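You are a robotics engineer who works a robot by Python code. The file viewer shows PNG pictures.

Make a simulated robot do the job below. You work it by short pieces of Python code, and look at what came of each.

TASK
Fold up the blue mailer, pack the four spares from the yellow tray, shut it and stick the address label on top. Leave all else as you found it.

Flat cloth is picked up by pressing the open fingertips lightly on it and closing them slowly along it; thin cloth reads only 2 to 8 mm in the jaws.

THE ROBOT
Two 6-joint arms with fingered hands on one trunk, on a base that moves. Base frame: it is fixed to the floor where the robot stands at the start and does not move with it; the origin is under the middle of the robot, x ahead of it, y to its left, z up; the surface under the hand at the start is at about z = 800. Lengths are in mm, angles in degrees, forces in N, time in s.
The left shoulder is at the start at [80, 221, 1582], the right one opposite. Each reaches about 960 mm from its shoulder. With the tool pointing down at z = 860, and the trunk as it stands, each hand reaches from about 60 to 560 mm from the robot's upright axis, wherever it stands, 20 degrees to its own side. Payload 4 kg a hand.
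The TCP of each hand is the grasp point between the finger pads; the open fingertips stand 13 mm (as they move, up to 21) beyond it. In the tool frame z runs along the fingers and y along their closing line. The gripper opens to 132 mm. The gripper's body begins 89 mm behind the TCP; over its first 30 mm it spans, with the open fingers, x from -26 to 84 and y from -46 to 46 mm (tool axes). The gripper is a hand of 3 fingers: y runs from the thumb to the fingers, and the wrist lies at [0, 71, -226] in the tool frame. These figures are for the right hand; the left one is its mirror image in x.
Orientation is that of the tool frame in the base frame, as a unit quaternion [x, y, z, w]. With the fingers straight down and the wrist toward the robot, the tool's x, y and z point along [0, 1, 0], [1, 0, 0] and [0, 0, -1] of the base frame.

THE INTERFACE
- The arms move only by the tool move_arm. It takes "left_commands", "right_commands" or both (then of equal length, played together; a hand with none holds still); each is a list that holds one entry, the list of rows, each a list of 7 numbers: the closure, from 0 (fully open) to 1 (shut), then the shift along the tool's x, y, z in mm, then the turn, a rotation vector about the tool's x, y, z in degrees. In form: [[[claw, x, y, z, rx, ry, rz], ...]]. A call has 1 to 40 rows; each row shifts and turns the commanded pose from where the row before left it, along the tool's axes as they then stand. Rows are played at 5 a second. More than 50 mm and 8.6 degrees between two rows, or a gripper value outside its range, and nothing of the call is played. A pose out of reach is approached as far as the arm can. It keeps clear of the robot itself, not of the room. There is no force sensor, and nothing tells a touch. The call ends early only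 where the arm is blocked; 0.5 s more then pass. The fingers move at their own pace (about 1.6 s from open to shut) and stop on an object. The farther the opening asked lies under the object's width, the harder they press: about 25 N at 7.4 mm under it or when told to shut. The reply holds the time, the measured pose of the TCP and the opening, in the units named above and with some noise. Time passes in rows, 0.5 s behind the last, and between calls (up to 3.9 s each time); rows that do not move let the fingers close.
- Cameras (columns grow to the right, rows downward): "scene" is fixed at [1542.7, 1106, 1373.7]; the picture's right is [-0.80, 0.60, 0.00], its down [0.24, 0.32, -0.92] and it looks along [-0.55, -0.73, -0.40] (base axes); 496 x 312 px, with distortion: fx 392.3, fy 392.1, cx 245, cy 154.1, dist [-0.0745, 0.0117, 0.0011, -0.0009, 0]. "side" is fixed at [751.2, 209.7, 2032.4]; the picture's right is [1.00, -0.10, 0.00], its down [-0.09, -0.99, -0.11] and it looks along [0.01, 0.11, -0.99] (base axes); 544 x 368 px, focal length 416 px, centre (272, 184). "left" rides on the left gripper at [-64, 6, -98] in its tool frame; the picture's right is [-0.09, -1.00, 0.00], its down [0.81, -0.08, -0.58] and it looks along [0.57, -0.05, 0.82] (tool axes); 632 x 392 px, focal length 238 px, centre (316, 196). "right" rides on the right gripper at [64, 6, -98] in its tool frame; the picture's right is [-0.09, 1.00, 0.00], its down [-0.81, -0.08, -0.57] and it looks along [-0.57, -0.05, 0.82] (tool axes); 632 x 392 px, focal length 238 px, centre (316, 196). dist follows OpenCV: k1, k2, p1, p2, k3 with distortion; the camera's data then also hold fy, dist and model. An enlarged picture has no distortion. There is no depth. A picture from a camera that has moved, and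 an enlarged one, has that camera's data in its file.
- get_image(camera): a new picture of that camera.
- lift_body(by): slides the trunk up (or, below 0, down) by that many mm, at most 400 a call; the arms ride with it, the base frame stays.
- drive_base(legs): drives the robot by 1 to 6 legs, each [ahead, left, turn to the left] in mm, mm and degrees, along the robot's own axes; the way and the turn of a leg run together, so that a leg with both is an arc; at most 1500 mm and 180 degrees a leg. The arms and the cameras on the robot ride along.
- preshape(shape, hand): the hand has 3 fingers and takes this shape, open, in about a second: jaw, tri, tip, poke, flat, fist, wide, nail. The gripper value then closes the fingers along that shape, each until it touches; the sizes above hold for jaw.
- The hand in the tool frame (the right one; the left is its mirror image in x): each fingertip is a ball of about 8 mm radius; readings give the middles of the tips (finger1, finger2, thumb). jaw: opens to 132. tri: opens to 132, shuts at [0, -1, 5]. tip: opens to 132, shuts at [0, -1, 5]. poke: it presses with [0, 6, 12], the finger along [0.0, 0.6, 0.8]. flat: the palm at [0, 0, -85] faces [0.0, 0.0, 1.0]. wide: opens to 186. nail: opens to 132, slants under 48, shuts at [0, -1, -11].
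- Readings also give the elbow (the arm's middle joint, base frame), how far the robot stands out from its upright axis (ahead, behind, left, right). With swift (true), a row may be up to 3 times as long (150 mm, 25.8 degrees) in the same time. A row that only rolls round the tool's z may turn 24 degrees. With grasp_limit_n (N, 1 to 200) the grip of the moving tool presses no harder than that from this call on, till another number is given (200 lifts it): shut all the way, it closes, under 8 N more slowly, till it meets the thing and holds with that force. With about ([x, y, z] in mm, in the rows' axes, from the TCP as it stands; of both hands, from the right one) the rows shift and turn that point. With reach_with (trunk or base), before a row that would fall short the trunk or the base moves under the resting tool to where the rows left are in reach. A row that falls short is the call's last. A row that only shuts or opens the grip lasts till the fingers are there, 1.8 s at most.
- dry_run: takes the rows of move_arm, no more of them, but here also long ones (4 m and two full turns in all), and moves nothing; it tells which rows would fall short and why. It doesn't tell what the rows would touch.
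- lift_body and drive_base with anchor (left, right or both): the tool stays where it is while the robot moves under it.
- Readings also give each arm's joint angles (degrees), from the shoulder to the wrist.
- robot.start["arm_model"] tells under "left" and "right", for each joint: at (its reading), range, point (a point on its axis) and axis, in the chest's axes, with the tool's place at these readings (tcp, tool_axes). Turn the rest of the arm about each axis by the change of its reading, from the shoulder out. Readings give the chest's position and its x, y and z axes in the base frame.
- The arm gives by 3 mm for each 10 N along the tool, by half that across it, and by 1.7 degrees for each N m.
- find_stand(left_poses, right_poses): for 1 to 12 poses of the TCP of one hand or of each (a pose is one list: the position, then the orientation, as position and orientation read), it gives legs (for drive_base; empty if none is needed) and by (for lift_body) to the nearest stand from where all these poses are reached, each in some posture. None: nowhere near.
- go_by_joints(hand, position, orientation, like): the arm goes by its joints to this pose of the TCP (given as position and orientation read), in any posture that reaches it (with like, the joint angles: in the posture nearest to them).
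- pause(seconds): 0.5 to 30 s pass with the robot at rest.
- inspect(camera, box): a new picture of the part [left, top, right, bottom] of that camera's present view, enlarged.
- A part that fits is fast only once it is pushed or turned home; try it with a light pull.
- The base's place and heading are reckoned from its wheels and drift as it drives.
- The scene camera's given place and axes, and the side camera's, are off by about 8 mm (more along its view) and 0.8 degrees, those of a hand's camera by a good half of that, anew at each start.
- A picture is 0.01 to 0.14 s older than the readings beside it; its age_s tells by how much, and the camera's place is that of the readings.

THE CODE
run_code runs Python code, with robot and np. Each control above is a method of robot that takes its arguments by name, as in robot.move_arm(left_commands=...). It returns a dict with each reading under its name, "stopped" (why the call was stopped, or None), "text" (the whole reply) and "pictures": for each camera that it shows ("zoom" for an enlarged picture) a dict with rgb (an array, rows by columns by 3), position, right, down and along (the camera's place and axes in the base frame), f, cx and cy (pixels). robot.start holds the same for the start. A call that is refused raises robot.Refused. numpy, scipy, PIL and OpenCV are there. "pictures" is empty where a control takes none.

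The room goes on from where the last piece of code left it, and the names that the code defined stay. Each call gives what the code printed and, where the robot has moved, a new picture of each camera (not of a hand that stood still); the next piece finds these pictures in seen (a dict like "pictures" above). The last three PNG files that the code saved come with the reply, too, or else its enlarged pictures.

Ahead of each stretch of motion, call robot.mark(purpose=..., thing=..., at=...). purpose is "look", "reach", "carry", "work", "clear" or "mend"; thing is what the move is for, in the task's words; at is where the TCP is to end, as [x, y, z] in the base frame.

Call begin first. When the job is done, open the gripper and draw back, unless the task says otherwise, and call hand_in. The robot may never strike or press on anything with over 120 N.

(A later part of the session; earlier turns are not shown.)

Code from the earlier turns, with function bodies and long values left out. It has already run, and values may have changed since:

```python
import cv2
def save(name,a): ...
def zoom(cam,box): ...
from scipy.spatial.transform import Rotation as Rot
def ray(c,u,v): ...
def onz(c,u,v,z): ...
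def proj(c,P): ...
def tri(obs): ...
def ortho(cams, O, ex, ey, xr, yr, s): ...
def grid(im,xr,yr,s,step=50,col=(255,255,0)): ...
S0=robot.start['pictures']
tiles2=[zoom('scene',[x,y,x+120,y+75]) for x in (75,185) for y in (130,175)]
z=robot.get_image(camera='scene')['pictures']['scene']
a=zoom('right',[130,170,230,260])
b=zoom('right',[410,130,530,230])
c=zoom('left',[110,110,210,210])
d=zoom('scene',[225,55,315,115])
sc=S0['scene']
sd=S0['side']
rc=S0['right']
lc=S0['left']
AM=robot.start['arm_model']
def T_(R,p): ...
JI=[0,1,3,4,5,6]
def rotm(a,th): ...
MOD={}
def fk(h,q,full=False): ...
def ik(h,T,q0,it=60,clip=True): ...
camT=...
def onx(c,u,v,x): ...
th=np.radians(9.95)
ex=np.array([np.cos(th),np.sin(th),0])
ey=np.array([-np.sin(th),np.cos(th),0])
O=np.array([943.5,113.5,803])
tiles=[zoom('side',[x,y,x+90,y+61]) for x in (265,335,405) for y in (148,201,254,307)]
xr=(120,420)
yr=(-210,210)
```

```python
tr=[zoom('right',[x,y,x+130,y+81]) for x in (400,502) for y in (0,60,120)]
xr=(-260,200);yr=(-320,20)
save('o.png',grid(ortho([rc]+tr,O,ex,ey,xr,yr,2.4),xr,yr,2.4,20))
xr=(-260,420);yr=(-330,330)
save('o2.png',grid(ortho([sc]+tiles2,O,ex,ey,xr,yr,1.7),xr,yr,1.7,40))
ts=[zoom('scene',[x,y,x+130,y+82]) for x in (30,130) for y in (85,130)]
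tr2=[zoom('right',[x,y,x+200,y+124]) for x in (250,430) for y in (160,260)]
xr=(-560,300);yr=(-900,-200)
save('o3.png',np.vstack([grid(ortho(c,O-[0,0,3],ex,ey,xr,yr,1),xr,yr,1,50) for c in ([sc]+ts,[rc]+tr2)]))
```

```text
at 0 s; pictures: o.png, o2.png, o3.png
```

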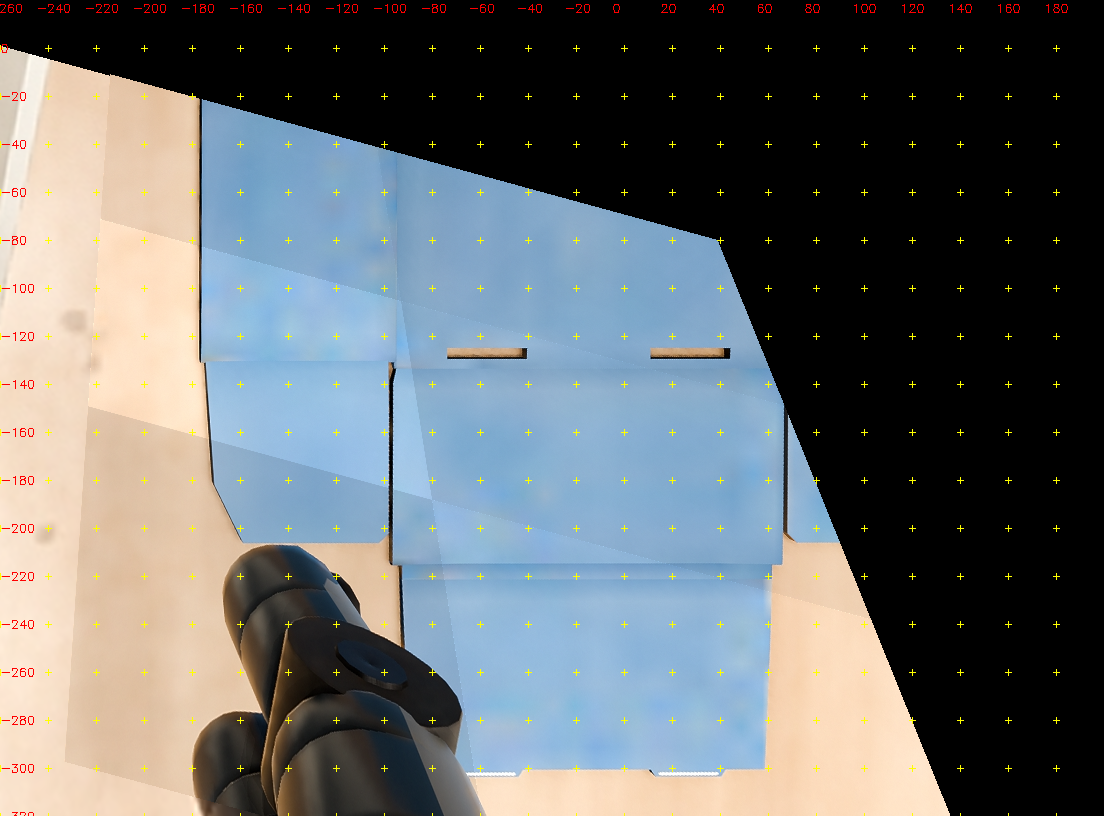

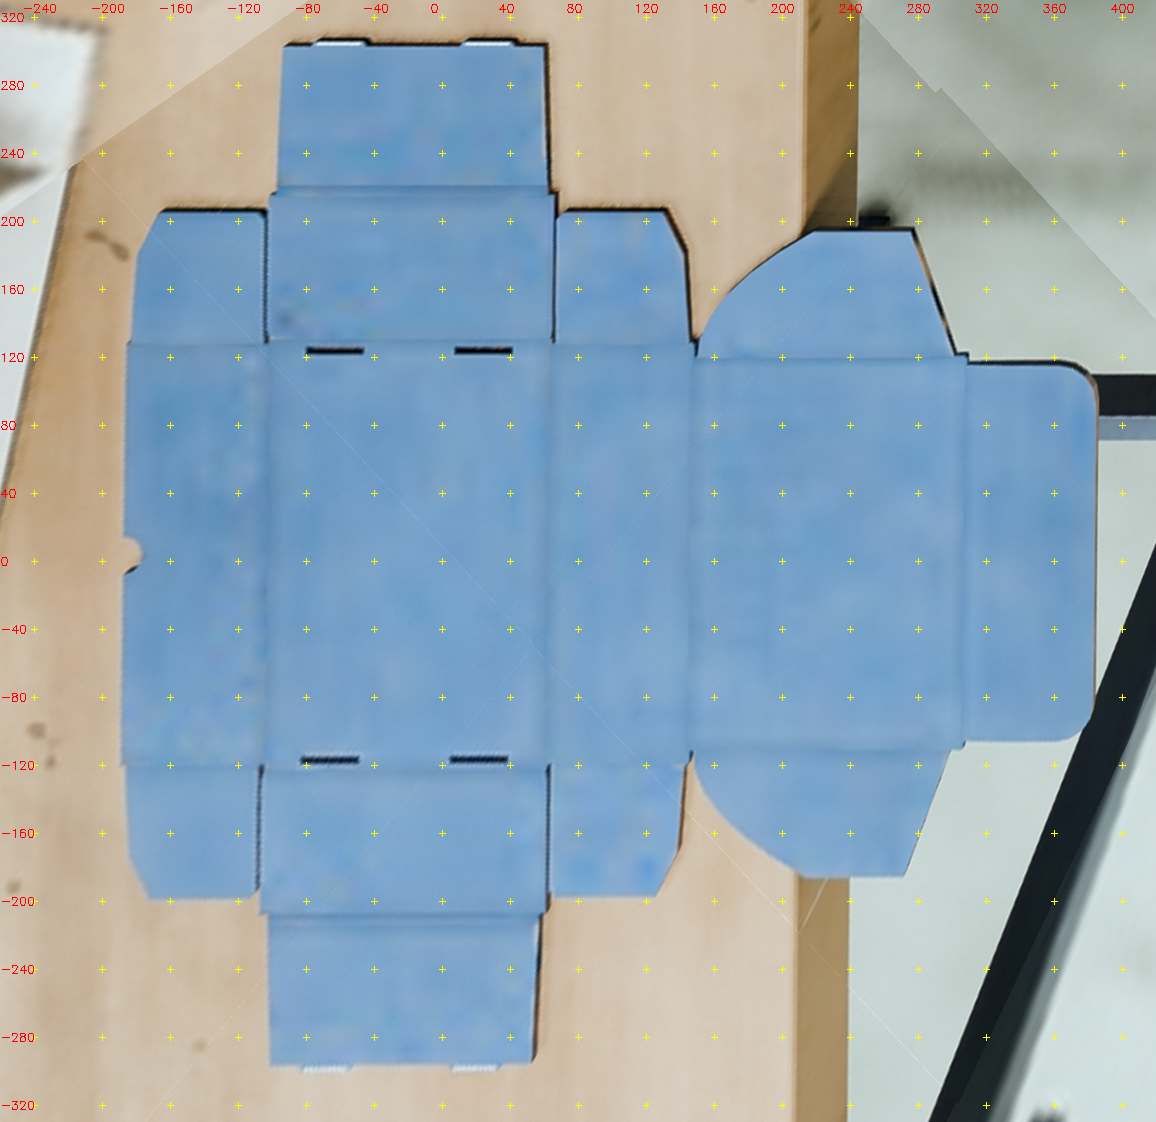

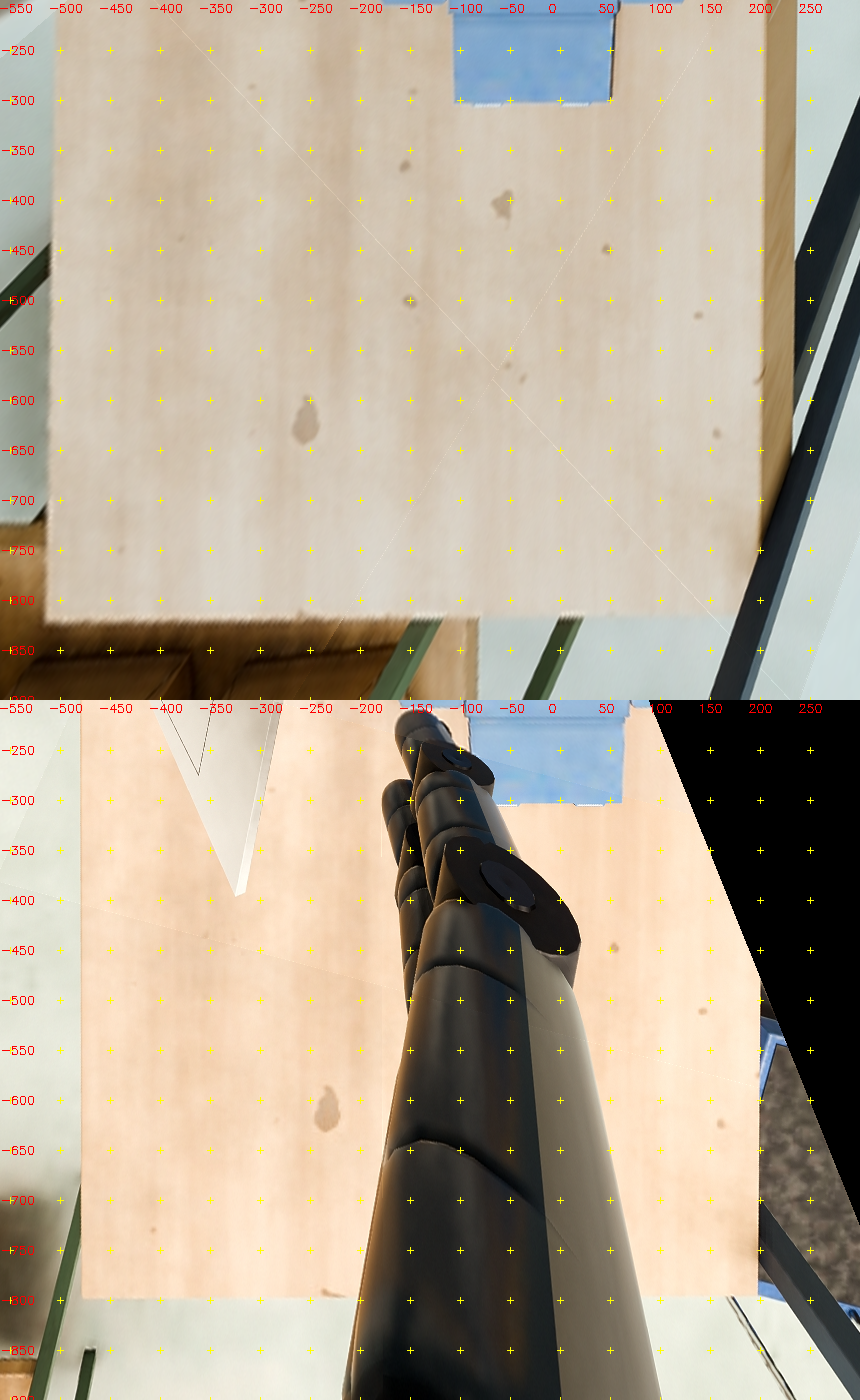

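```python
lib=r'''
from scipy.spatial.transform import Slerp
from scipy.interpolate import PchipInterpolator, CubicSpline
def A(*a): return np.array(a,float)
def nrm(v): v=np.array(v,float);return v/np.linalg.norm(v)
def Rx(d): return Rot.from_euler('x',d,degrees=True).as_matrix()
def Ry(d): return Rot.from_euler('y',d,degrees=True).as_matrix()
def Rz(d): return Rot.from_euler('z',d,degrees=True).as_matrix()
def inv(T): return T_(T[:3,:3].T,-T[:3,:3].T@T[:3,3])
def ap(T,p): return np.asarray(p,float)@T[:3,:3].T+T[:3,3]
def ori(z,y):
    z=nrm(z);y=np.array(y,float);y=nrm(y-z*(y@z));return np.array([np.cross(y,z),y,z]).T
def at(R,p,tp=(0,0,0)): return T_(R,np.array(p,float)-R@np.array(tp,float))
def meas(h,s=None):
    s=s or ST['s'];return T_(Rot.from_quat(s[h+'_orientation']).as_matrix(),s[h+'_position'])
def chest(s=None):
    s=s or ST['s'];return T_(Rot.from_matrix(np.array(s['chest axes']).T).as_matrix(),s['chest position'])
def joints(h,s=None):
    s=s or ST['s'];return np.array(s[h+'_joint angles'])[JI]
def tips(h,s=None):
    s=s or ST['s'];return ap(meas(h,s),np.array(s[h+'_fingertips']))
def ang(T1,T2): return np.degrees(np.linalg.norm(Rot.from_matrix(T1[:3,:3].T@T2[:3,:3]).as_rotvec()))
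def upd(r,sync=False):
    if 'left_position' in r: ST['s']=r
    if sync:
        for h in ('left','right'): CMD[h]=meas(h)
    if r.get('stopped'): print('STOPPED:',r['stopped'])
    return r
def spline(keys,n=None,v=200.,w=36.,ease=True,times=None):
    # keys: list of (T,closure); smooth path through them, as a list of (T,closure) per row
    d=[max(np.linalg.norm(b[0][:3,3]-a[0][:3,3])/v,ang(a[0],b[0])/w,abs(a[1]-b[1])*1.6,1e-3) for a,b in zip(keys,keys[1:])] if times is None else times
    t=np.r_[0,np.cumsum(d)]
    if n is None: n=int(np.ceil(t[-1]*5+(2 if ease else 0)))
    if ease and n>3:
        sp=np.minimum(1,np.minimum(np.arange(n)+0.8,n-np.arange(n)-0.2)/2.2)
    else: sp=np.ones(n)
    ts=np.minimum(np.cumsum(sp)/sp.sum()*t[-1],t[-1])
    P=PchipInterpolator(t,np.array([k[0][:3,3] for k in keys]))(ts)
    Rs=Slerp(t,Rot.from_matrix(np.array([k[0][:3,:3] for k in keys])))(ts).as_matrix()
    c=np.interp(ts,t,[k[1] for k in keys])
    return [(T_(Rs[i],P[i]),float(c[i])) for i in range(n)]
def here(h): return (CMD[h].copy(),CL[h])
def torows(T0,path):
    rows=[]
    for T,c in path:
        D=inv(T0)@T;rows.append([float(np.clip(c,0,1))]+[float(x) for x in D[:3,3]]+[float(x) for x in np.degrees(Rot.from_matrix(D[:3,:3]).as_rotvec())]);T0=T
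    return rows
def chk(rows):
    r=np.array(rows);return np.linalg.norm(r[:,1:4],axis=1).max(),np.linalg.norm(r[:,4:],axis=1).max()
def pad(paths):
    n=max(len(p) for p in paths.values());return {h:list(p)+[p[-1]]*(n-len(p)) for h,p in paths.items()},n
def dry(**paths):
    paths,n=pad(paths);idx=np.unique(np.linspace(0,n-1,min(n,40)).round().astype(int))
    r=robot.dry_run(**{h+'_commands':[torows(CMD[h],[p[i] for i in idx])] for h,p in paths.items()});print('DRY:',r['text'][:700]);return r
def play(kw=None,quiet=False,**paths):
    paths,n=pad(paths)
    for h,p in paths.items():
        a,b=chk(torows(CMD[h],p));assert a<=50 and b<=8.6,(h,a,b)
    k=int(np.ceil(n/40));m=int(np.ceil(n/k))
    for i in range(0,n,m):
        r=robot.move_arm(**{h+'_commands':[torows(CMD[h],p[i:i+m])] for h,p in paths.items()},**(kw or {}))
        upd(r)
        for h,p in paths.items(): CMD[h],CL[h]=p[i:i+m][-1][0].copy(),p[i:i+m][-1][1]
        if r.get('stopped') or 'short' in r['text']:
            print(r['text']);ST['bad']=True;return r
    if not quiet: rep(*paths.keys())
    return r
def rep(*hs,F=None):
    F=FR['B'] if F is None else F
    for h in hs or ('left','right'):
        M=meas(h);e=(inv(F)@M)[:3,3]-(inv(F)@CMD[h])[:3,3]
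        print(h,'tcp',(inv(F)@M)[:3,3],'err',e,'ang %.1f'%ang(M,CMD[h]),'gap',ST['s'][h+'_finger_gap'],'q',joints(h).round(0),'\n   tips',ap(inv(F),tips(h)).round(1).tolist())
    print('t',ST['s']['time'],'chest z',ST['s']['chest position'][2])
def mark(p,thing,T): robot.mark(purpose=p,thing=thing,at=[float(x) for x in (T[:3,3] if np.ndim(T)==2 else T)])
def track(h,path,C=None,q0=None,show=True):
    C=chest() if C is None else C
    q=joints(h) if q0 is None else q0;qs=[];es=[]
    for T,c in path:
        q,e=ik(h,inv(C)@T,q);qs.append(q);es.append(e)
    qs=np.array(qs)
    if show: print(h,'n',len(path),'max err %.1f'%max(es),'qmin',qs.min(0).round(0),'qmax',qs.max(0).round(0),'end',qs[-1].round(0),'maxstep %.0f'%(np.abs(np.diff(qs,axis=0)).max() if len(qs)>1 else 0))
    return qs,es
def allik(h,T,C,n=24):
    rs=np.random.RandomState(0);m=MOD[h];out=[]
    for i in range(n):
        q0=rs.uniform(m['rng'][:,0],m['rng'][:,1]);q0[0]=rs.uniform(-40,40);q0[1]=rs.uniform(0,50);q0[2]=rs.uniform(30,100)
        q,e=ik(h,inv(C)@T,q0,80)
        if e<1 and not any(np.abs(q-o).max()<3 for o in out): out.append(q)
    return [o.round(0) for o in out]
'''
exec(lib)
ST={'s':robot.start};CMD={h:meas(h) for h in ('left','right')};CL={'left':0.,'right':0.}
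FR={'W':T_(Rz(9.95),[609.4,-760.3,800])}
FR['B']=FR['W']@T_(np.eye(3),[466,797,2])
print('base front',onz(sd,171,285,120),onz(sd,160,290,280),'base sides',onz(sd,110,236,280),onz(sd,110,354,280))
def stand(a,v,z,yaw=0): return FR['W']@T_(Rz(yaw),[a,v,z-800])
def fwd(h,p,yaw=0):  # hand pointing ahead, p degrees below the horizontal, camera on top
    s=1 if h=='left' else -1
    return Rz(yaw)@ori([np.cos(np.radians(p)),0,-np.sin(np.radians(p))],[0,s,0])
Bc=FR['W']@T_(np.eye(3),[37,70,2])
def Rback(th): return Ry(-th)@ori([0,1,0],[0,0,1])
poses=[('left','hold1',Bc@at(fwd('left',45),[-10,0,8])),
('left','hold2',Bc@at(fwd('left',85),[-5,20,8])),
('right','back0',Bc@at(Rback(0),[145,-98,-10],[0,74,5])),
('right','back45',Bc@at(Rback(35),[134,-98,37],[0,74,5])),
('right','back115',Bc@at(Rback(80),[64,-98,61],[0,74,5])),
('right','front0',Bc@at(ori([1,0.5,0],[0,0,1]),[-145,-60,-10])),
('right','front0b',Bc@at(fwd('right',5,20),[-145,-60,-10])),
('right','front1',Bc@at(fwd('right',40,20),[-64,-60,60])),
('right','side0',Bc@at(ori([0,1,-.2],[0,0,1]),[0,-280,-10])),
('right','side1',Bc@at(fwd('right',80),[-10,-100,30])),
('left','side0',Bc@at(fwd('left',10,-20),[-65,270,-10])),
('left','side1',Bc@at(fwd('left',80),[-10,100,30])),
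('right','wing',Bc@at(fwd('right',40,30),[82,-170,190])),
('left','wing',Bc@at(fwd('left',40,-30),[82,170,190])),
('right','flap',Bc@at(fwd('right',60,30),[90,-30,300])),
]
for a_,z_ in ((-450,1250),(-520,1200),(-450,1320)):
    print(a_,z_)
    for h,n,T in poses: print('  ',h,n,[q.astype(int).tolist() for q in allik(h,T,stand(a_,50,z_),10)])
```

```text
base front [275.    8.3 120. ] [268.3   9.3 280. ] base sides [ 74.7 249.7 280. ] [  49.8 -224.9  280. ]
-450 1250
   left hold1 [[-28, -15, 126, 22, -58, 99], [-28, -15, 126, -158, 58, -81]]
   left hold2 [[-16, 8, 114, 38, -102, 119], [-16, 8, 114, -142, 102, -61]]
   right back0 []
   right back45 [[9, 32, 45, 61, -69, -135], [9, 32, 45, -119, 69, 45]]
   right back115 [[10, 17, 73, 83, -61, -169], [10, 17, 73, -97, 61, 11]]
   right front0 [[-52, -43, 125, -32, -39, 43], [-52, -43, 125, 148, 39, -137]]
   right front0b [[-27, -43, 116, 108, -35, -22], [-27, -43, 116, -72, 35, 159]]
   right front1 [[-16, -22, 139, 45, -75, 71], [-16, -22, 139, -135, 75, -109]]
   right side0 [[31, 15, 83, 36, -115, -110], [31, 15, 83, -144, 115, 70]]
   right side1 [[-11, 5, 121, 38, -104, 115], [-11, 5, 121, -142, 104, -65]]
   left side0 [[53, -17, 105, 81, -113, 1]]
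   left side1 [[-4, 4, 122, 42, -108, 111], [-4, 4, 122, -138, 108, -69]]
   right wing [[11, 16, 124, 69, -111, 75], [11, 15, 124, -111, 111, -105]]
   left wing [[18, 17, 122, 73, -115, 72], [18, 17, 122, -107, 115, -108]]
   right flap []
-520 1200
   left hold1 [[-22, -2, 123, 25, -69, 98], [-22, -2, 123, -155, 69, -82]]
   left hold2 [[-13, 21, 105, 40, -106, 120], [-13, 21, 105, -140, 106, -60]]
   right back0 []
   right back45 [[8, 54, 12, 65, -63, -145], [8, 54, 12, -115, 63, 35]]
   right back115 [[9, 28, 64, 81, -60, -166], [9, 28, 64, -99, 60, 14]]
   right front0 [[-32, -36, 130, -6, -45, 7]]
   right front0b [[-15, -35, 121, 88, -45, 2]]
   right front1 [[-12, -7, 135, 46, -86, 78], [-12, -7, 135, -134, 86, -102]]
   right side0 [[27, 26, 75, 38, -115, -105]]
   right side1 [[-10, 19, 113, 40, -109, 117], [-10, 19, 113, -140, 109, -63]]
   left side0 [[43, -10, 107, 84, -104, 12], [43, -10, 107, -96, 104, -168]]
   left side1 [[-4, 18, 114, 43, -112, 114], [-4, 18, 114, -137, 112, -66]]
   right wing [[9, 29, 113, 69, -111, 77], [9, 29, 113, -111, 111, -103]]
   left wing [[15, 30, 111, 72, -114, 75], [15, 30, 111, -108, 114, -105]]
   right flap []
-450 1320
   left hold1 [[-28, -17, 116, 26, -47, 93], [-28, -17, 116, -154, 47, -87]]
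   left hold2 [[-16, 4, 106, 37, -93, 112], [-16, 4, 106, -143, 93, -68]]
   right back0 []
   right back45 []
   right back115 [[10, 20, 57, -90, 60, -4]]
   right front0 [[-52, -39, 111, -40, -31, 53], [-52, -39, 111, 140, 31, -127]]
   right front0b [[-27, -38, 101, 120, -39, -36], [-27, -38, 101, -60, 39, 144]]
   right front1 [[-16, -25, 129, 49, -66, 61], [-16, -25, 129, -131, 66, -119]]
   right side0 [[31, 16, 70, 34, -105, -118], [31, 16, 70, -146, 105, 63]]
   right side1 [[-11, 1, 114, 37, -95, 108], [-11, 1, 114, -143, 95, -72]]
   left side0 [[53, -14, 91, 76, -111, -11]]
   left side1 [[-4, 0, 115, 40, -99, 103], [-4, 0, 115, -140, 99, -77]]
   right wing [[11, 9, 120, 65, -107, 63], [11, 9, 120, -115, 107, -117]]
   left wing [[18, 10, 117, 68, -111, 61], [18, 10, 117, -112, 111, -119]]
   right flap []
at 0 s; pictures: none, as the robot has not moved
```

```python
lib2=r'''
DIM=dict(U=82.,V=124.5,H=82.,VE=122.,HO=83.5,SP=6.,HI=81.,LID=160.,VL=114.,FL=77.)
def hinge(p,axis,deg): R=Rot.from_rotvec(np.radians(deg)*nrm(axis)).as_matrix();return T_(R,A(*p)-R@A(*p))
ANG=dict(F=0,K=0,L=0,T=0,FEl=0,FEr=0,KEl=0,KEr=0,Ol=0,Or=0,Sl=0,Sr=0,Il=0,Ir=0,Wl=0,Wr=0)
def panels(an=None):
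    a=dict(ANG);a.update(an or {});D=DIM;U,V,H,VE=D['U'],D['V'],D['H'],D['VE'];P={}
    def rect(u0,u1,v0,v1): return [(u0,v0),(u1,v0),(u1,v1),(u0,v1)]
    P['B']=(np.eye(4),rect(-U,U,-V,V))
    TF=hinge((-U,0,0),(0,1,0),a['F']);P['F']=(TF,rect(-U-H+.5,-U,-VE,VE))
    TK=hinge((U,0,0),(0,-1,0),a['K']);P['K']=(TK,rect(U,U+H,-VE,VE))
    TL=TK@hinge((U+H,0,0),(0,-1,0),a['L']);uL=U+H+D['LID'];P['L']=(TL,rect(U+H,uL,-D['VL'],D['VL']))
    P['T']=(TL@hinge((uL,0,0),(0,-1,0),a['T']),[(uL,-109.5),(uL+57,-109.5),(uL+71,-103),(uL+77,-88),(uL+77,88),(uL+71,103),(uL+57,109.5),(uL,109.5)])
    for n,s in (('l',1),('r',-1)):
        ear=[(85,VE),(162,VE),(158.5,173),(146,198.5),(88,198.5),(85,195)]
        P['FE'+n]=(TF@hinge((0,s*VE,0),(s,0,0),a['FE'+n]),[(-u,s*v) for u,v in ear])
        P['KE'+n]=(TK@hinge((0,s*VE,0),(s,0,0),a['KE'+n]),[(u,s*v) for u,v in ear])
        v1=V+D['HO'];v2=v1+D['SP'];v3=v2+D['HI']
        TO=hinge((0,s*V,0),(s,0,0),a['O'+n]);P['O'+n]=(TO,rect(-82.5,82.5,s*V,s*v1))
        TS=TO@hinge((0,s*v1,0),(s,0,0),a['S'+n]);P['S'+n]=(TS,rect(-78.5,78.5,s*v1,s*v2))
        P['I'+n]=(TS@hinge((0,s*v2,0),(s,0,0),a['I'+n]),[(-78.5,s*v2),(78.5,s*v2),(75.5,s*v3),(-75.5,s*v3)])
        P['W'+n]=(TL@hinge((0,s*D['VL'],0),(s,0,0),a['W'+n]),[(u,s*v) for u,v in [(167,114),(169,127),(174,138),(183,150),(196,162),(213,175),(234,187.5),(291,187.5),(316,114)]])
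    return P
def polydist(T,poly,pts):
    q=ap(inv(T),pts);p=np.array(poly,float);a=p;b=np.roll(p,-1,0);d=b-a
    w=q[:,None,:2]-a[None];t=np.clip((w*d).sum(-1)/(d*d).sum(-1),0,1)
    e=np.linalg.norm(w-t[...,None]*d,axis=-1).min(1);cr=d[None,:,0]*w[...,1]-d[None,:,1]*w[...,0]
    ins=(cr>=0).all(1)|(cr<=0).all(1);return np.hypot(np.where(ins,0,e),q[:,2])
def tipy(c): return 8+66*(1-c)
def tipz(c): return 5+8*4*c*(1-c)*0.0+TZ(c)
TZ=lambda c: 0.0
def handpts(h,c):
    s=1 if h=='right' else -1;P=[];N=[]
    def seg(a,b,r0,r1,n,nm):
        for t in np.linspace(0,1,n): P.append(np.r_[A(*a)*(1-t)+A(*b)*t,r0*(1-t)+r1*t]);N.append(nm)
    y=tipy(c);z=tipz(c)
    for x,sg,nm in ((12,1,'f1'),(-12,1,'f2'),(0,-1,'th')):
        j1=(x,sg*(57*(1-c)+16*c),z-30);j2=(x,sg*(46*(1-c)+24*c),z-57);j3=(x,sg*30,-95)
        P.append(A(x,sg*y,z,8));N.append(nm+'tip')
        seg((x,sg*y,z),j1,8,10.5,5,nm);seg(j1,j2,10.5,12,4,nm);seg(j2,j3,12,13,5,nm)
    for yy in (-24,0,24):
        for zz in (-108,-130): P.append(A(0,yy,zz,28));N.append('body')
    seg((40,6,-118),(66,6,-104),14,19,3,'cam')
    seg((0,10,-150),(0,71,-226),42,50,4,'wrist')
    P=np.array(P);P[:,0]*=s;return P,N
def bodypts(h,T,c,q=None,C=None):
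    P,N=handpts(h,c);P=np.c_[ap(T,P[:,:3]),P[:,3]];N=list(N)
    if q is not None:
        _,pts,_=fk(h,q,True);pts=ap(C,pts)
        ex_=[np.r_[pts[4]*(1-t)+pts[3]*t,45] for t in np.linspace(0,1,7)]+[np.r_[pts[3]*.5+pts[2]*.5,55],np.r_[pts[2],60]]+[np.r_[pts[2]*(1-t)+pts[1]*t,58] for t in np.linspace(.15,1,6)]
        P=np.vstack([P,ex_]);N+=['arm']*len(ex_)
    return P,np.array(N)
def boxdist(T,lo,hi,pts):
    q=ap(inv(T),pts);d=np.maximum(np.array(lo)-q,q-np.array(hi));return np.linalg.norm(np.maximum(d,0),axis=1)+np.minimum(d.max(1),0)
CARD=np.array([[640,-35,1072],[655,385,1072],[505,392,803],[490,-28,803]],float)
def world(P,W=None):
    W=FR['W'] if W is None else W
    out={'table':boxdist(W,(0,0,-40),(700,1590,0),P[:,:3])-P[:,3]}
    Cw=ap(inv(W0),CARD);o=Cw[3];e1=nrm(Cw[2]-o);e2=nrm(Cw[0]-o-e1*((Cw[0]-o)@e1));Tc=T_(np.array([e1,e2,np.cross(e1,e2)]).T,o)
    out['card']=polydist(W@Tc,ap(inv(Tc),Cw)[:,:2],P[:,:3])-P[:,3]
    return out
def clear(paths,angs=None,C=None,B=None,q0=None,thr=15,skip=(),W=None,box=True):
    C=chest() if C is None else C;B=FR['B'] if B is None else B;paths,n=pad(paths);best={}
    qs={h:track(h,p,C,(q0 or {}).get(h))[0] for h,p in paths.items()}
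    for i in range(n):
        PP={h:bodypts(h,*paths[h][i],qs[h][i],C) for h in paths}
        pan=panels(angs[min(i,len(angs)-1)] if isinstance(angs,list) else angs) if box else {}
        for h,(P,N) in PP.items():
            ds=world(P,W)
            for k,(T,poly) in pan.items(): ds[k]=polydist(B@T,poly,P[:,:3])-P[:,3]-1
            if h=='left' and 'right' in PP:
                Q=PP['right'][0];ds['other']=(np.linalg.norm(P[:,None,:3]-Q[None,:,:3],axis=-1)-P[:,None,3]-Q[None,:,3]).min(1)
            for k,d in ds.items():
                if k in skip: continue
                for nm in set(N):
                    m=d[N==nm].min();g='tip' if 'tip' in nm else ('fing' if nm in('f1','f2','th') else nm)
                    if m<best.get((h,k,g),(thr,0))[0]: best[(h,k,g)]=(m,i)
    print('  near:','; '.join('%s %s-%s %.0f@%d'%(h[0],g,k,m,i) for (h,k,g),(m,i) in sorted(best.items())))
    return {h:q[-1] for h,q in qs.items()}
def side(h,p,lean=0): # hand pointing inward, p degrees below the horizontal, thumb on top, camera at the far side
    s=1 if h=='left' else -1;c,sn=np.cos(np.radians(p)),np.sin(np.radians(p))
    return Ry(-lean)@ori([0,-s*c,-sn],[0,s*sn,-c])
'''
exec(lib2);W0=FR['W'].copy()
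W=FR['W'];C0=chest()
C1=stand(-400,690,1582);C2=stand(-400,690,1300)
# drag grip: right hand on the front wall / ear
Rd=Rx(-4)@fwd('right',50,0)
Tdrag=FR['B']@at(Rd,[-115,-120,10])
print(allik('right',Tdrag,C2))
Tpre=T_(np.eye(3),[0,0,70])@Tdrag
TR0=C0@inv(C2)@Tpre
TL0=C0@T_(fwd('left',45),[330,230,-370])
print(TR0[:3,3],TL0[:3,3])
pr=spline([here('right'),(T_(CMD['right'][:3,:3],CMD['right'][:3,3]+[0,-15,55]),0.03),(TR0,0.25)],n=18)
pl=spline([here('left'),(TL0,0.45)],n=18)
print(chk(torows(CMD['right'],pr)),chk(torows(CMD['left'],pl)))
qe=clear(dict(left=pl,right=pr),thr=60)
for z in (1582,1450,1300):
    C=stand(-400,690,z);clear({h:[(C@inv(C0)@p[-1][0],p[-1][1])] for h,p in (('left',pl),('right',pr))},C=C,q0=qe,thr=70)
dry(left=pl,right=pr);
```

```text
[array([-16.,  27.,  69.,  32., -56.,  82.]), array([ -16.,   27.,   69., -148.,   56.,  -98.])]
[ 753.7  -10.8 1162.2] [ 332.9  232.3 1210.9]
(np.float64(33.385244654659914), np.float64(6.462851503746032)) (np.float64(32.155538799307074), np.float64(6.013622438564847))
left n 18 max err 312.2 qmin [  41.  -39.   64.  -36. -115.  -70.] qmax [  72.   31.  147.   64. -104.   53.] end [  41.  -39.  147.   60. -104.   53.] maxstep 21
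right n 18 max err 85.1 qmin [ -18.   28.   26.   13. -115.   20.] qmax [-12.  54.  83.  37. -66.  88.] end [-16.  29.  79.  29. -66.  88.] maxstep 14
  near: r fing-card 40@0; r tip-card 56@0
left n 1 max err 45.5 qmin [  41.  -39.  147.   60. -104.   53.] qmax [  41.  -39.  147.   60. -104.   53.] end [  41.  -39.  147.   60. -104.   53.] maxstep 0
right n 1 max err 0.0 qmin [-16.  29.  79.  29. -66.  88.] qmax [-16.  29.  79.  29. -66.  88.] end [-16.  29.  79.  29. -66.  88.] maxstep 0
  near: 
left n 1 max err 45.5 qmin [  41.  -39.  147.   60. -104.   53.] qmax [  41.  -39.  147.   60. -104.   53.] end [  41.  -39.  147.   60. -104.   53.] maxstep 0
right n 1 max err 0.0 qmin [-16.  29.  79.  29. -66.  88.] qmax [-16.  29.  79.  29. -66.  88.] end [-16.  29.  79.  29. -66.  88.] maxstep 0
  near: 
left n 1 max err 45.5 qmin [  41.  -39.  147.   60. -104.   53.] qmax [  41.  -39.  147.   60. -104.   53.] end [  41.  -39.  147.   60. -104.   53.] maxstep 0
right n 1 max err 0.0 qmin [-16.  29.  79.  29. -66.  88.] qmax [-16.  29.  79.  29. -66.  88.] end [-16.  29.  79.  29. -66.  88.] maxstep 0
  near: r fing-B 69@0; r tip-B 69@0; r fing-F 63@0; r tip-F 63@0; r fing-FEr 63@0; r tip-FEr 63@0; r arm-card 59@0; r wrist-card 55@0; r fing-table 66@0; r tip-table 66@0
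DRY: left hand would fall short: row 2, 3, 4, 5, 6, 7, 8, 9, 10, 11, 12, 13, 14, 15, 16, 17, 18 (row 2: joint 5 at its end (1 is at the shoulder); short by 22.0 mm and 4.0 degrees; the last pose is in reach with the trunk moved by -500.0 mm; with reach_with the robot looks for a place from which the rows are in reach)
right hand would fall short: row 1, 2, 3, 4, 5, 6, 7 (row 1: joint 5 at its end (1 is at the shoulder); short by 14.0 mm and 0.0 degrees; another posture of the arm reaches the last pose; with reach_with the robot looks for a place from which the rows are in reach)
left fingertips at the last pose, as now bent (base frame): [[343.0, 306.0, 1218.0], [326.0, 306.0, 1201.0], [334.0, 15
at 0 s; pictures: scene, side
```

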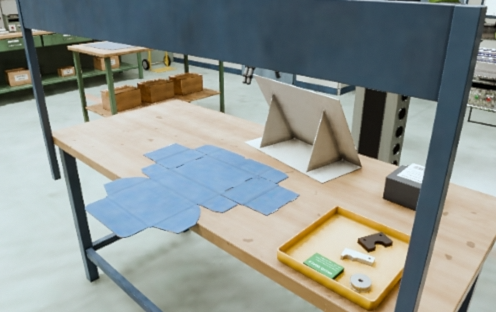

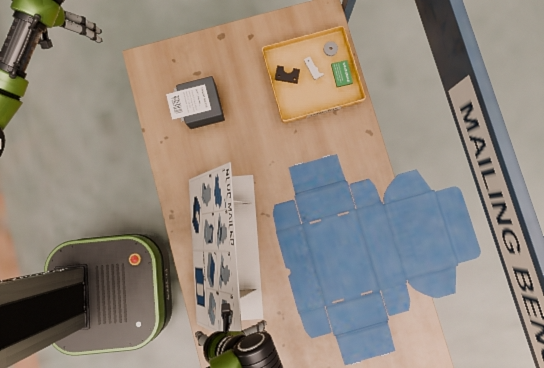

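```python
lib3=r'''
def jpath(h,goals,c1=None,C=None,n=None,T0=None,q0=None,c0=None,v=220.,w=38.):
    # goals: list of poses or (pose, seed); smooth joint-space path
    C=chest() if C is None else C;T0=CMD[h] if T0 is None else T0;c0=CL[h] if c0 is None else c0;c1=c0 if c1 is None else c1
    q,e=ik(h,inv(C)@T0,joints(h) if q0 is None else q0,clip=False);Q=[q]
    for g in goals:
        T,seed=(g if isinstance(g,tuple) else (g,Q[-1]))
        q,e=ik(h,inv(C)@T,seed,150)
        if e>1: print('jpath: goal short by',e)
        Q.append(q)
    Q=np.array(Q);t=np.r_[0,np.cumsum(np.linalg.norm(np.diff(Q,axis=0),axis=1)+1e-3)]
    f=PchipInterpolator(t,Q);tt=np.linspace(0,t[-1],120);Ts=[C@fk(h,f(x)) for x in tt]
    d=np.r_[0,np.cumsum([max(np.linalg.norm(a[:3,3]-b[:3,3])/v,ang(a,b)/w,np.abs(f(tt[i+1])-f(tt[i])).max()/55) for i,(a,b) in enumerate(zip(Ts,Ts[1:]))])]
    if n is None: n=int(np.ceil(d[-1]*5+2))
    sp=np.minimum(1,np.minimum(np.arange(n)+0.8,n-np.arange(n)-0.2)/2.2);s=np.cumsum(sp)/sp.sum()
    out=[(C@fk(h,f(np.interp(x*d[-1],d,tt))),c0+(c1-c0)*x) for x in s];out[-1]=(T.copy(),c1)
    return out
'''
exec(lib3)
TL0=C0@T_(fwd('left',45,-10),[340,320,-450])
print(allik('left',TL0,C0))
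pr=jpath('right',[(TR0,A(-16,29,79,29,-66,88))],0.25)
pl=jpath('left',[(TL0,A(20,-30,120,50,-70,60))],0.45);print(len(pr),len(pl))
n=max(len(pr),len(pl))
pr=jpath('right',[(TR0,A(-16,29,79,29,-66,88))],0.25,n=n)
pl=jpath('left',[(TL0,A(20,-30,120,50,-70,60))],0.45,n=n)
print(np.array([p[0][:3,3] for p in pr]))
qe=clear(dict(left=pl,right=pr),thr=60)
for z in (1582,1450,1300):
    C=stand(-400,690,z);clear({h:[(C@inv(C0)@p[-1][0],p[-1][1])] for h,p in (('left',pl),('right',pr))},C=C,q0=qe,thr=90)
dry(left=pl,right=pr);
```

```text
[]
jpath: goal short by 51.18926502302899
16 17
jpath: goal short by 51.18926502302899
[[ 636.1  -14.4 1051.6]
 [ 651.8  -12.8 1048.8]
 [ 669.8  -11.1 1047.2]
 [ 686.3   -9.9 1047.6]
 [ 701.3   -9.  1049.8]
 [ 714.7   -8.5 1053.6]
 [ 726.3   -8.3 1059. ]
 [ 736.3   -8.3 1065.7]
 [ 744.5   -8.6 1073.7]
 [ 750.9   -8.9 1082.9]
 [ 755.6   -9.4 1093.2]
 [ 758.6   -9.8 1104.5]
 [ 759.9  -10.2 1116.8]
 [ 759.7  -10.6 1130.1]
 [ 757.8  -10.8 1144.3]
 [ 755.2  -10.8 1156.6]
 [ 753.7  -10.8 1162.2]]
left n 17 max err 51.2 qmin [  60.  -22.   63.  -35. -115.  -68.] qmax [  62.   31.  130.   62. -111.   34.] end [  60.  -22.  130.   62. -115.   34.] maxstep 7
right n 17 max err 0.0 qmin [ -18.   29.   14.   13. -109.   20.] qmax [-16.  58.  79.  29. -66.  88.] end [-16.  29.  79.  29. -66.  88.] maxstep 5
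  near: r body-card 46@4; r fing-card -9@3; r tip-card -3@3
left n 1 max err 51.2 qmin [  60.  -22.  130.   62. -115.   34.] qmax [  60.  -22.  130.   62. -115.   34.] end [  60.  -22.  130.   62. -115.   34.] maxstep 0
right n 1 max err 0.0 qmin [-16.  29.  79.  29. -66.  88.] qmax [-16.  29.  79.  29. -66.  88.] end [-16.  29.  79.  29. -66.  88.] maxstep 0
  near: 
left n 1 max err 51.2 qmin [  60.  -22.  130.   62. -115.   34.] qmax [  60.  -22.  130.   62. -115.   34.] end [  60.  -22.  130.   62. -115.   34.] maxstep 0
right n 1 max err 0.0 qmin [-16.  29.  79.  29. -66.  88.] qmax [-16.  29.  79.  29. -66.  88.] end [-16.  29.  79.  29. -66.  88.] maxstep 0
  near: r wrist-card 87@0
left n 1 max err 51.2 qmin [  60.  -22.  130.   62. -115.   34.] qmax [  60.  -22.  130.   62. -115.   34.] end [  60.  -22.  130.   62. -115.   34.] maxstep 0
right n 1 max err 0.0 qmin [-16.  29.  79.  29. -66.  88.] qmax [-16.  29.  79.  29. -66.  88.] end [-16.  29.  79.  29. -66.  88.] maxstep 0
  near: l fing-table 60@0; l tip-table 60@0; r fing-B 69@0; r tip-B 69@0; r fing-F 63@0; r tip-F 63@0; r fing-FEr 63@0; r tip-FEr 63@0; r fing-Ir 82@0; r tip-Ir 82@0; r fing-Or 73@0; r tip-Or 73@0; r fing-Sr 80@0; r tip-Sr 80@0; r arm-card 59@0; r wrist-card 55@0; r fing-table 66@0; r tip-table 66@0
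DRY: left hand would fall short: row 17 (row 17: joint 5 at its end (1 is at the shoulder); short by 47.0 mm and 10.0 degrees; the last pose is in reach with the trunk moved by -450.0 mm; with reach_with the robot looks for a place from which the rows are in reach)
left fingertips at the last pose, as now bent (base frame): [[366.0, 392.0, 1138.0], [350.0, 395.0, 1121.0], [331.0, 247.0, 1130.0]]
right fingertips at the last pose, as now bent (base frame): [[763.0, -87.0, 1173.0], [745.0, -88.0, 1158.0], [753.0, 61.0, 1156.0]]
at 0 s; pictures: scene, side
```

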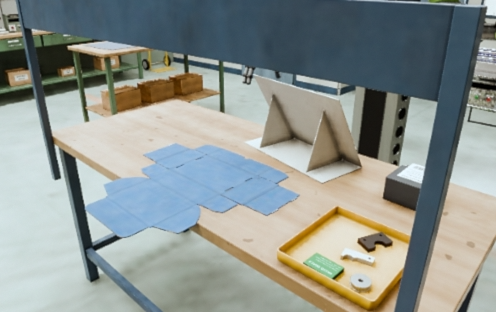

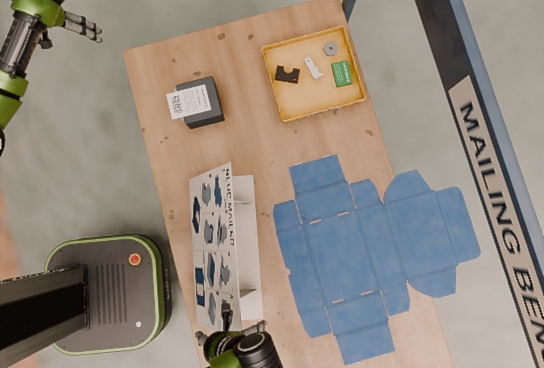

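```python
TL0=C0@T_(fwd('left',45,10),[345,215,-440])
print(allik('left',TL0,C0))
qv=A(-11,49,33,15,-105,32);Tv=C0@fk('right',qv);print(Tv[:3,3])
C1=stand(-400,660,1582);C2=stand(-400,660,1300)
TR0=C0@inv(C2)@Tpre
pl=jpath('left',[(TL0,A(20,-30,120,50,-70,60))],0.45);pr=jpath('right',[(Tv,qv),(TR0,A(-16,29,79,29,-66,88))],0.25);print(len(pl),len(pr))
n=max(len(pr),len(pl))
pr=jpath('right',[(Tv,qv),(TR0,A(-16,29,79,29,-66,88))],0.25,n=n)
pl=jpath('left',[(TL0,A(20,-30,120,50,-70,60))],0.45,n=n)
print(np.array([p[0][:3,3] for p in pr]))
qe=clear(dict(left=pl,right=pr),thr=60)
for z in (1582,1450,1300):
    C=stand(-400,660,z);clear({h:[(C@inv(C0)@p[-1][0],p[-1][1])] for h,p in (('left',pl),('right',pr))},C=C,q0=qe,thr=70)
dry(left=pl,right=pr);
```

```text
[array([ 21., -45., 143.,  51., -71.,  56.]), array([  21.,  -45.,  143., -129.,   71., -124.])]
[ 691.8  -88.5 1044.3]
20 16
[[ 636.   -23.  1051.3]
 [ 650.7  -40.6 1047.6]
 [ 666.4  -61.1 1044.5]
 [ 679.6  -78.3 1043.1]
 [ 690.4  -88.2 1043.9]
 [ 699.1  -89.  1047.1]
 [ 707.2  -89.1 1051.3]
 [ 714.7  -88.3 1056.4]
 [ 721.6  -86.4 1062.5]
 [ 728.   -83.3 1069.4]
 [ 733.8  -78.9 1077.1]
 [ 739.   -73.1 1085.6]
 [ 743.5  -65.7 1094.7]
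 [ 747.3  -56.6 1104.4]
 [ 750.3  -45.7 1114.7]
 [ 752.6  -33.1 1125.5]
 [ 754.   -18.7 1136.6]
 [ 754.5   -2.4 1148.1]
 [ 754.1   12.3 1157.8]
 [ 753.7   19.2 1162.2]]
left n 20 max err 0.0 qmin [  21.  -45.   63.  -35. -110.  -67.] qmax [ 61.  31. 143.  51. -71.  56.] end [ 21. -45. 143.  51. -71.  56.] maxstep 8
right n 20 max err 0.0 qmin [ -19.   30.   14.   13. -109.   20.] qmax [-11.  58.  77.  27. -63.  90.] end [-19.  30.  77.  27. -63.  90.] maxstep 5
  near: r body-card 52@2; r fing-card 16@2; r tip-card 16@2
left n 1 max err 0.0 qmin [ 21. -45. 143.  51. -71.  56.] qmax [ 21. -45. 143.  51. -71.  56.] end [ 21. -45. 143.  51. -71.  56.] maxstep 0
right n 1 max err 0.0 qmin [-19.  30.  77.  27. -63.  90.] qmax [-19.  30.  77.  27. -63.  90.] end [-19.  30.  77.  27. -63.  90.] maxstep 0
  near: 
left n 1 max err 0.0 qmin [ 21. -45. 143.  51. -71.  56.] qmax [ 21. -45. 143.  51. -71.  56.] end [ 21. -45. 143.  51. -71.  56.] maxstep 0
right n 1 max err 0.0 qmin [-19.  30.  77.  27. -63.  90.] qmax [-19.  30.  77.  27. -63.  90.] end [-19.  30.  77.  27. -63.  90.] maxstep 0
  near: 
left n 1 max err 0.0 qmin [ 21. -45. 143.  51. -71.  56.] qmax [ 21. -45. 143.  51. -71.  56.] end [ 21. -45. 143.  51. -71.  56.] maxstep 0
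right n 1 max err 0.0 qmin [-19.  30.  77.  27. -63.  90.] qmax [-19.  30.  77.  27. -63.  90.] end [-19.  30.  77.  27. -63.  90.] maxstep 0
  near: l fing-table 63@0; l tip-table 63@0; r fing-B 69@0; r tip-B 69@0; r fing-F 63@0; r tip-F 63@0; r fing-FEr 63@0; r tip-FEr 63@0; r arm-card 59@0; r wrist-card 55@0; r fing-table 66@0; r tip-table 66@0
DRY: left hand would fall short: row 14, 15, 16, 17, 18, 19, 20 (row 14: the arm would meet the robot's body; short by 4.0 mm and 1.0 degrees; no clear posture reaches the last pose from here; it does with the base 71.0 mm ahead and 71.0 to the left; it does with the tool turned by [10.0, 2.0, 11.0] degrees about the base axes; with reach_with the robot looks for a place from which the rows are in reach)
left fingertips at the last pose, as now bent (base frame): [[346.0, 292.0, 1148.0], [329.0, 289.0, 1131.0], [363.0, 143.0, 1140.0]]
right fingertips at the last pose, as now bent (base frame): [[763.0, -57.0, 1173.0], [745.0, -58.0, 1158.0], [753.0, 91.0, 1156.0]]
at 0 s; pictures: scene, side
```

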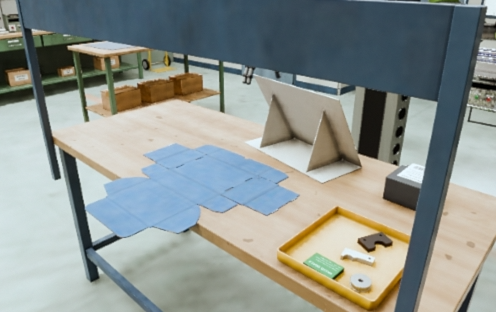

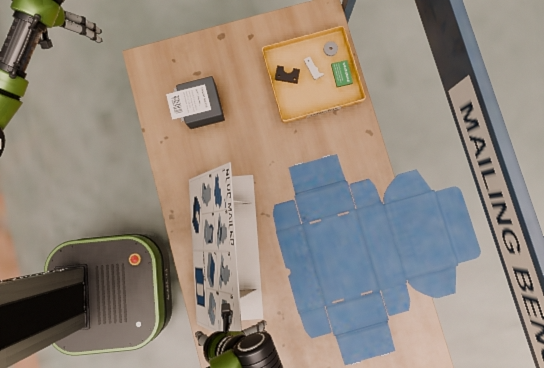

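```python
TL0=C0@T_(fwd('left',50,0),[380,130,-450])
print(allik('left',TL0,C0))
qv=A(-12,52,28,14,-112,24);Tv=C0@fk('right',qv);print(Tv[:3,3])
VR=750
C2=stand(-400,VR,1300)
TR0=C0@inv(C2)@Tpre
n=22
pr=jpath('right',[(Tv,qv),(TR0,A(-16,29,79,29,-66,88))],0.25,n=n)
pl=jpath('left',[(TL0,A(0,-30,120,50,-70,60))],0.45,n=n)
print(np.array([p[0][:3,3] for p in pr])[::3],chk(torows(CMD['left'],pl)))
qe=clear(dict(left=pl,right=pr),thr=60)
for z in (1450,1300):
    C=stand(-400,VR,z);clear({h:[(C@inv(C0)@p[-1][0],p[-1][1])] for h,p in (('left',pl),('right',pr))},C=C,q0=qe,thr=70)
dry(left=pl,right=pr);
Th=C0@inv(stand(-420,0,1280))@Bc@at(fwd('left',45),[-10,0,8]);print(allik('left',Th,C0))
dry(left=pl+spline([pl[-1],(Th,.45)]));
```

```text
[array([ -6., -34., 140.,  39., -67.,  78.]), array([  -6.,  -34.,  140., -141.,   67., -102.])]
[ 665.5  -75.3 1053.7]
[[ 634.6  -24.  1053. ]
 [ 669.6  -77.  1054.2]
 [ 692.8  -84.1 1063.1]
 [ 710.5  -85.7 1078.7]
 [ 724.9  -84.2 1098.4]
 [ 736.8  -80.5 1120.7]
 [ 747.   -75.3 1144.5]
 [ 753.7  -70.8 1162.3]] (np.float64(40.7409222479578), np.float64(7.038446077483035))
left n 22 max err 0.0 qmin [  -6.  -34.   63.  -36. -110.  -68.] qmax [ 61.  31. 140.  39. -67.  78.] end [ -6. -34. 140.  39. -67.  78.] maxstep 8
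right n 22 max err 0.0 qmin [ -17.   27.   14.   12. -112.   19.] qmax [-10.  58.  82.  33. -70.  83.] end [-10.  27.  82.  33. -70.  83.] maxstep 7
  near: r fing-card 14@7; r tip-card 17@6
left n 1 max err 0.0 qmin [ -6. -34. 140.  39. -67.  78.] qmax [ -6. -34. 140.  39. -67.  78.] end [ -6. -34. 140.  39. -67.  78.] maxstep 0
right n 1 max err 0.0 qmin [-10.  27.  82.  33. -70.  83.] qmax [-10.  27.  82.  33. -70.  83.] end [-10.  27.  82.  33. -70.  83.] maxstep 0
  near: 
left n 1 max err 0.0 qmin [ -6. -34. 140.  39. -67.  78.] qmax [ -6. -34. 140.  39. -67.  78.] end [ -6. -34. 140.  39. -67.  78.] maxstep 0
right n 1 max err 0.0 qmin [-10.  27.  82.  33. -70.  83.] qmax [-10.  27.  82.  33. -70.  83.] end [-10.  27.  82.  33. -70.  83.] maxstep 0
  near: l fing-card 52@0; l tip-card 52@0; l fing-table 38@0; l tip-table 38@0; r fing-B 69@0; r tip-B 69@0; r fing-F 63@0; r tip-F 63@0; r fing-FEr 63@0; r tip-FEr 63@0; r arm-card 56@0; r wrist-card 55@0; r fing-table 66@0; r tip-table 66@0
DRY: every row is in reach
left fingertips at the last pose, as now bent (base frame): [[394.0, 206.0, 1137.0], [376.0, 206.0, 1121.0], [384.0, 57.0, 1130.0]]
right fingertips at the last pose, as now bent (base frame): [[763.0, -147.0, 1174.0], [745.0, -148.0, 1158.0], [753.0, 1.0, 1156.0]]
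[array([-20., -24., 128.,  31., -55.,  87.]), array([ -20.,  -24.,  128., -149.,   55.,  -93.])]
DRY: every row is in reach
left fingertips at the last pose, as now bent (base frame): [[461.0, 146.0, 1118.0], [444.0, 146.0, 1101.0], [452.0, -3.0, 1110.0]]
at 0 s; pictures: scene, side
```

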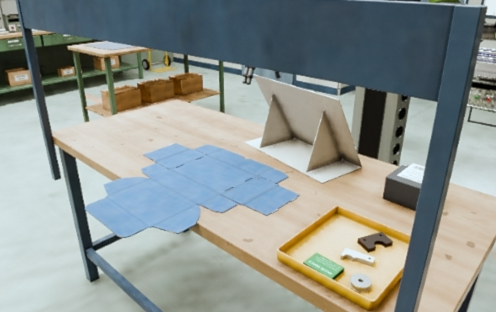

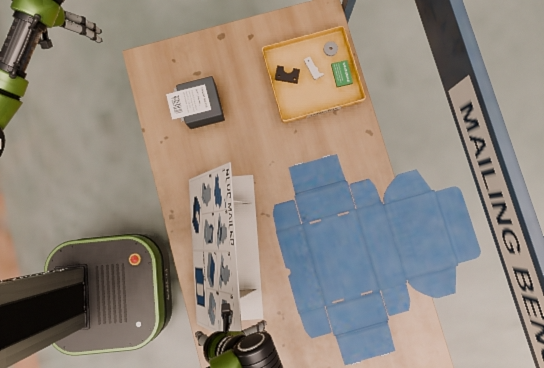

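```python
qv=A(-9,53,27,14,-112,24);Tv=C0@fk('right',qv)
VR=765
C2=stand(-400,VR,1300)
TR0=C0@inv(C2)@Tpre
pr=jpath('right',[(Tv,qv),(TR0,A(-16,29,79,29,-66,88))],0.25,n=n)
qe=clear(dict(left=pl,right=pr),thr=60)
mark('reach','blue mailer',TR0)
r=play(left=pl,right=pr)
print(r['text'])
```

```text
left n 22 max err 0.0 qmin [  -6.  -34.   63.  -36. -110.  -68.] qmax [ 61.  31. 140.  39. -67.  78.] end [ -6. -34. 140.  39. -67.  78.] maxstep 8
right n 22 max err 0.0 qmin [ -17.   26.   14.   12. -112.   19.] qmax [ -8.  58.  83.  34. -71.  82.] end [ -8.  26.  83.  34. -71.  82.] maxstep 7
  near: r fing-card 35@8; r tip-card 38@2
left tcp [-535.7  122.3  331.8] err [-0.6  1.1  2.8] ang 0.2 gap 73.0 q [ -7. -35. 140.  39. -67.  79.] 
   tips [[-516.3, 163.8, 335.9], [-534.1, 167.3, 319.2], [-540.6, 78.2, 328.8]]
right tcp [-211.9 -159.6  361.9] err [-4.6 -2.   1.5] ang 0.3 gap 99.6 q [ -8.  25.  85.  34. -72.  82.] 
   tips [[-210.0, -218.3, 371.4], [-227.8, -216.9, 354.8], [-199.2, -102.6, 355.1]]
t 5.7 chest z 1581.9
time: 5.7
left_position: [381.9, 133.1, 1133.8]
left_orientation: [-0.002, 0.94, -0.001, 0.341]
left_finger_gap: 73.0
left_shape: jaw
left_fingertips: [[-12.0, 44.2, 4.5], [12.6, 44.7, 5.7], [0.0, -44.3, 4.1]]
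left_joint angles: [-6.6, -34.9, 0.0, 140.4, 39.1, -67.2, 79.0]
left_elbow: [-103.4, 240.3, 1251.6]
right_position: [749.5, -88.6, 1163.9]
right_orientation: [0.939, 0.015, 0.341, 0.035]
right_finger_gap: 99.6
right_shape: jaw
right_fingertips: [[12.3, 58.1, 3.7], [-12.0, 58.4, 5.1], [0.7, -58.7, 3.7]]
right_joint angles: [-8.0, 25.4, 0.0, 85.0, 33.6, -71.8, 82.2]
right_elbow: [271.5, -195.2, 1261.1]
left joints allow a turn about the tool's z of: [70.0, -40.0]
right joints allow a turn about the tool's z of: [70.0, -280.0]
trunk travel left (down, up): [-834.0, 6.0]
robot x, y, heading: [-1.8, 4.0, 0.1]
stands out: [775.0, 290.0, 301.0, 301.0]
chest position: [3.1, -0.1, 1581.9]
chest axes: [[1.0, 0.0, -0.0017], [0.0, 1.0, -0.0002], [0.0017, 0.0002, 1.0]]
at 6 s; pictures: scene, right, left, side
```

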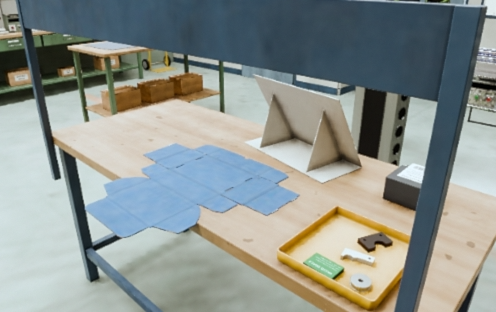

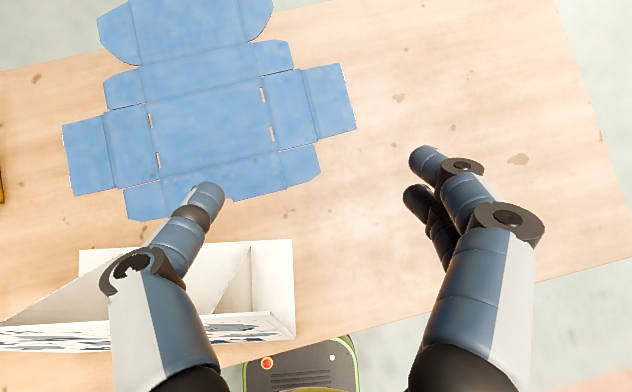

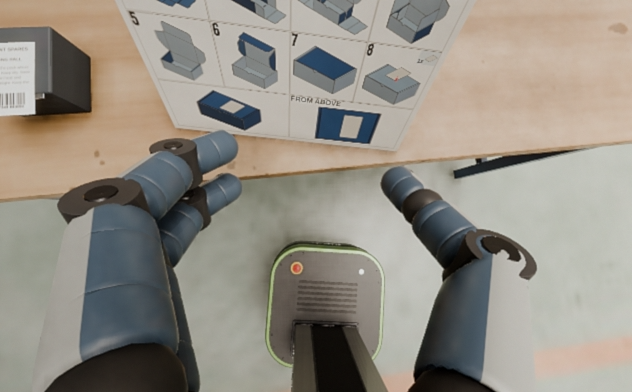

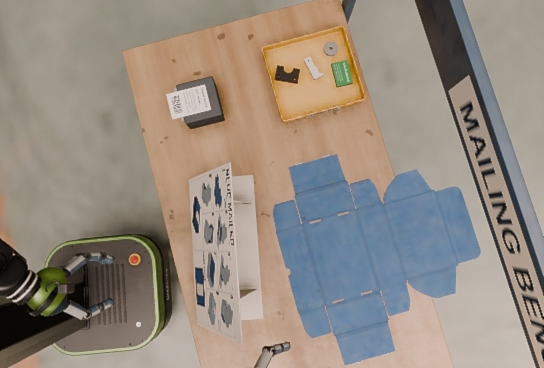

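```python
r=robot.get_image(camera='right');print(r['text'])
def shots(cam,nx=3,ny=3,box=None):
    c=robot.get_image(camera=cam)['pictures'][cam];h,w=c['rgb'].shape[:2]
    x0,y0,x1,y1=box or (0,0,w,h);out=[c]
    for i in range(nx):
        for j in range(ny):
            b=[x0+(x1-x0)*i/nx-3,y0+(y1-y0)*j/ny-3,x0+(x1-x0)*(i+1)/nx+3,y0+(y1-y0)*(j+1)/ny+3]
            out.append(zoom(cam,np.clip(b,0,[w,h,w,h])))
    return out
R1=shots('right',4,3,(40,0,632,270))
print(R1[0]['position'],R1[1]['position'],R1[2]['position'])
xr=(-220,420);yr=(-330,330)
save('o.png',grid(ortho(R1,FR['B'][:3,3],ex,ey,xr,yr,1.7),xr,yr,1.7,40))
xr=(-60,760);yr=(-60,900)
save('o2.png',grid(ortho(R1,FR['W'][:3,3],ex,ey,xr,yr,1.1),xr,yr,1.1,50))
z=zoom('left',[130,0,470,160]);save('o3.png',cv2.resize(z['rgb'],None,fx=1.8,fy=1.8,interpolation=cv2.INTER_CUBIC))
```

```text
taken
[ 736.8  -85.7 1280.7] [ 736.8  -85.7 1280.7] [ 736.8  -85.7 1280.7]
at 6 s; pictures: o.png, o2.png, o3.png
```

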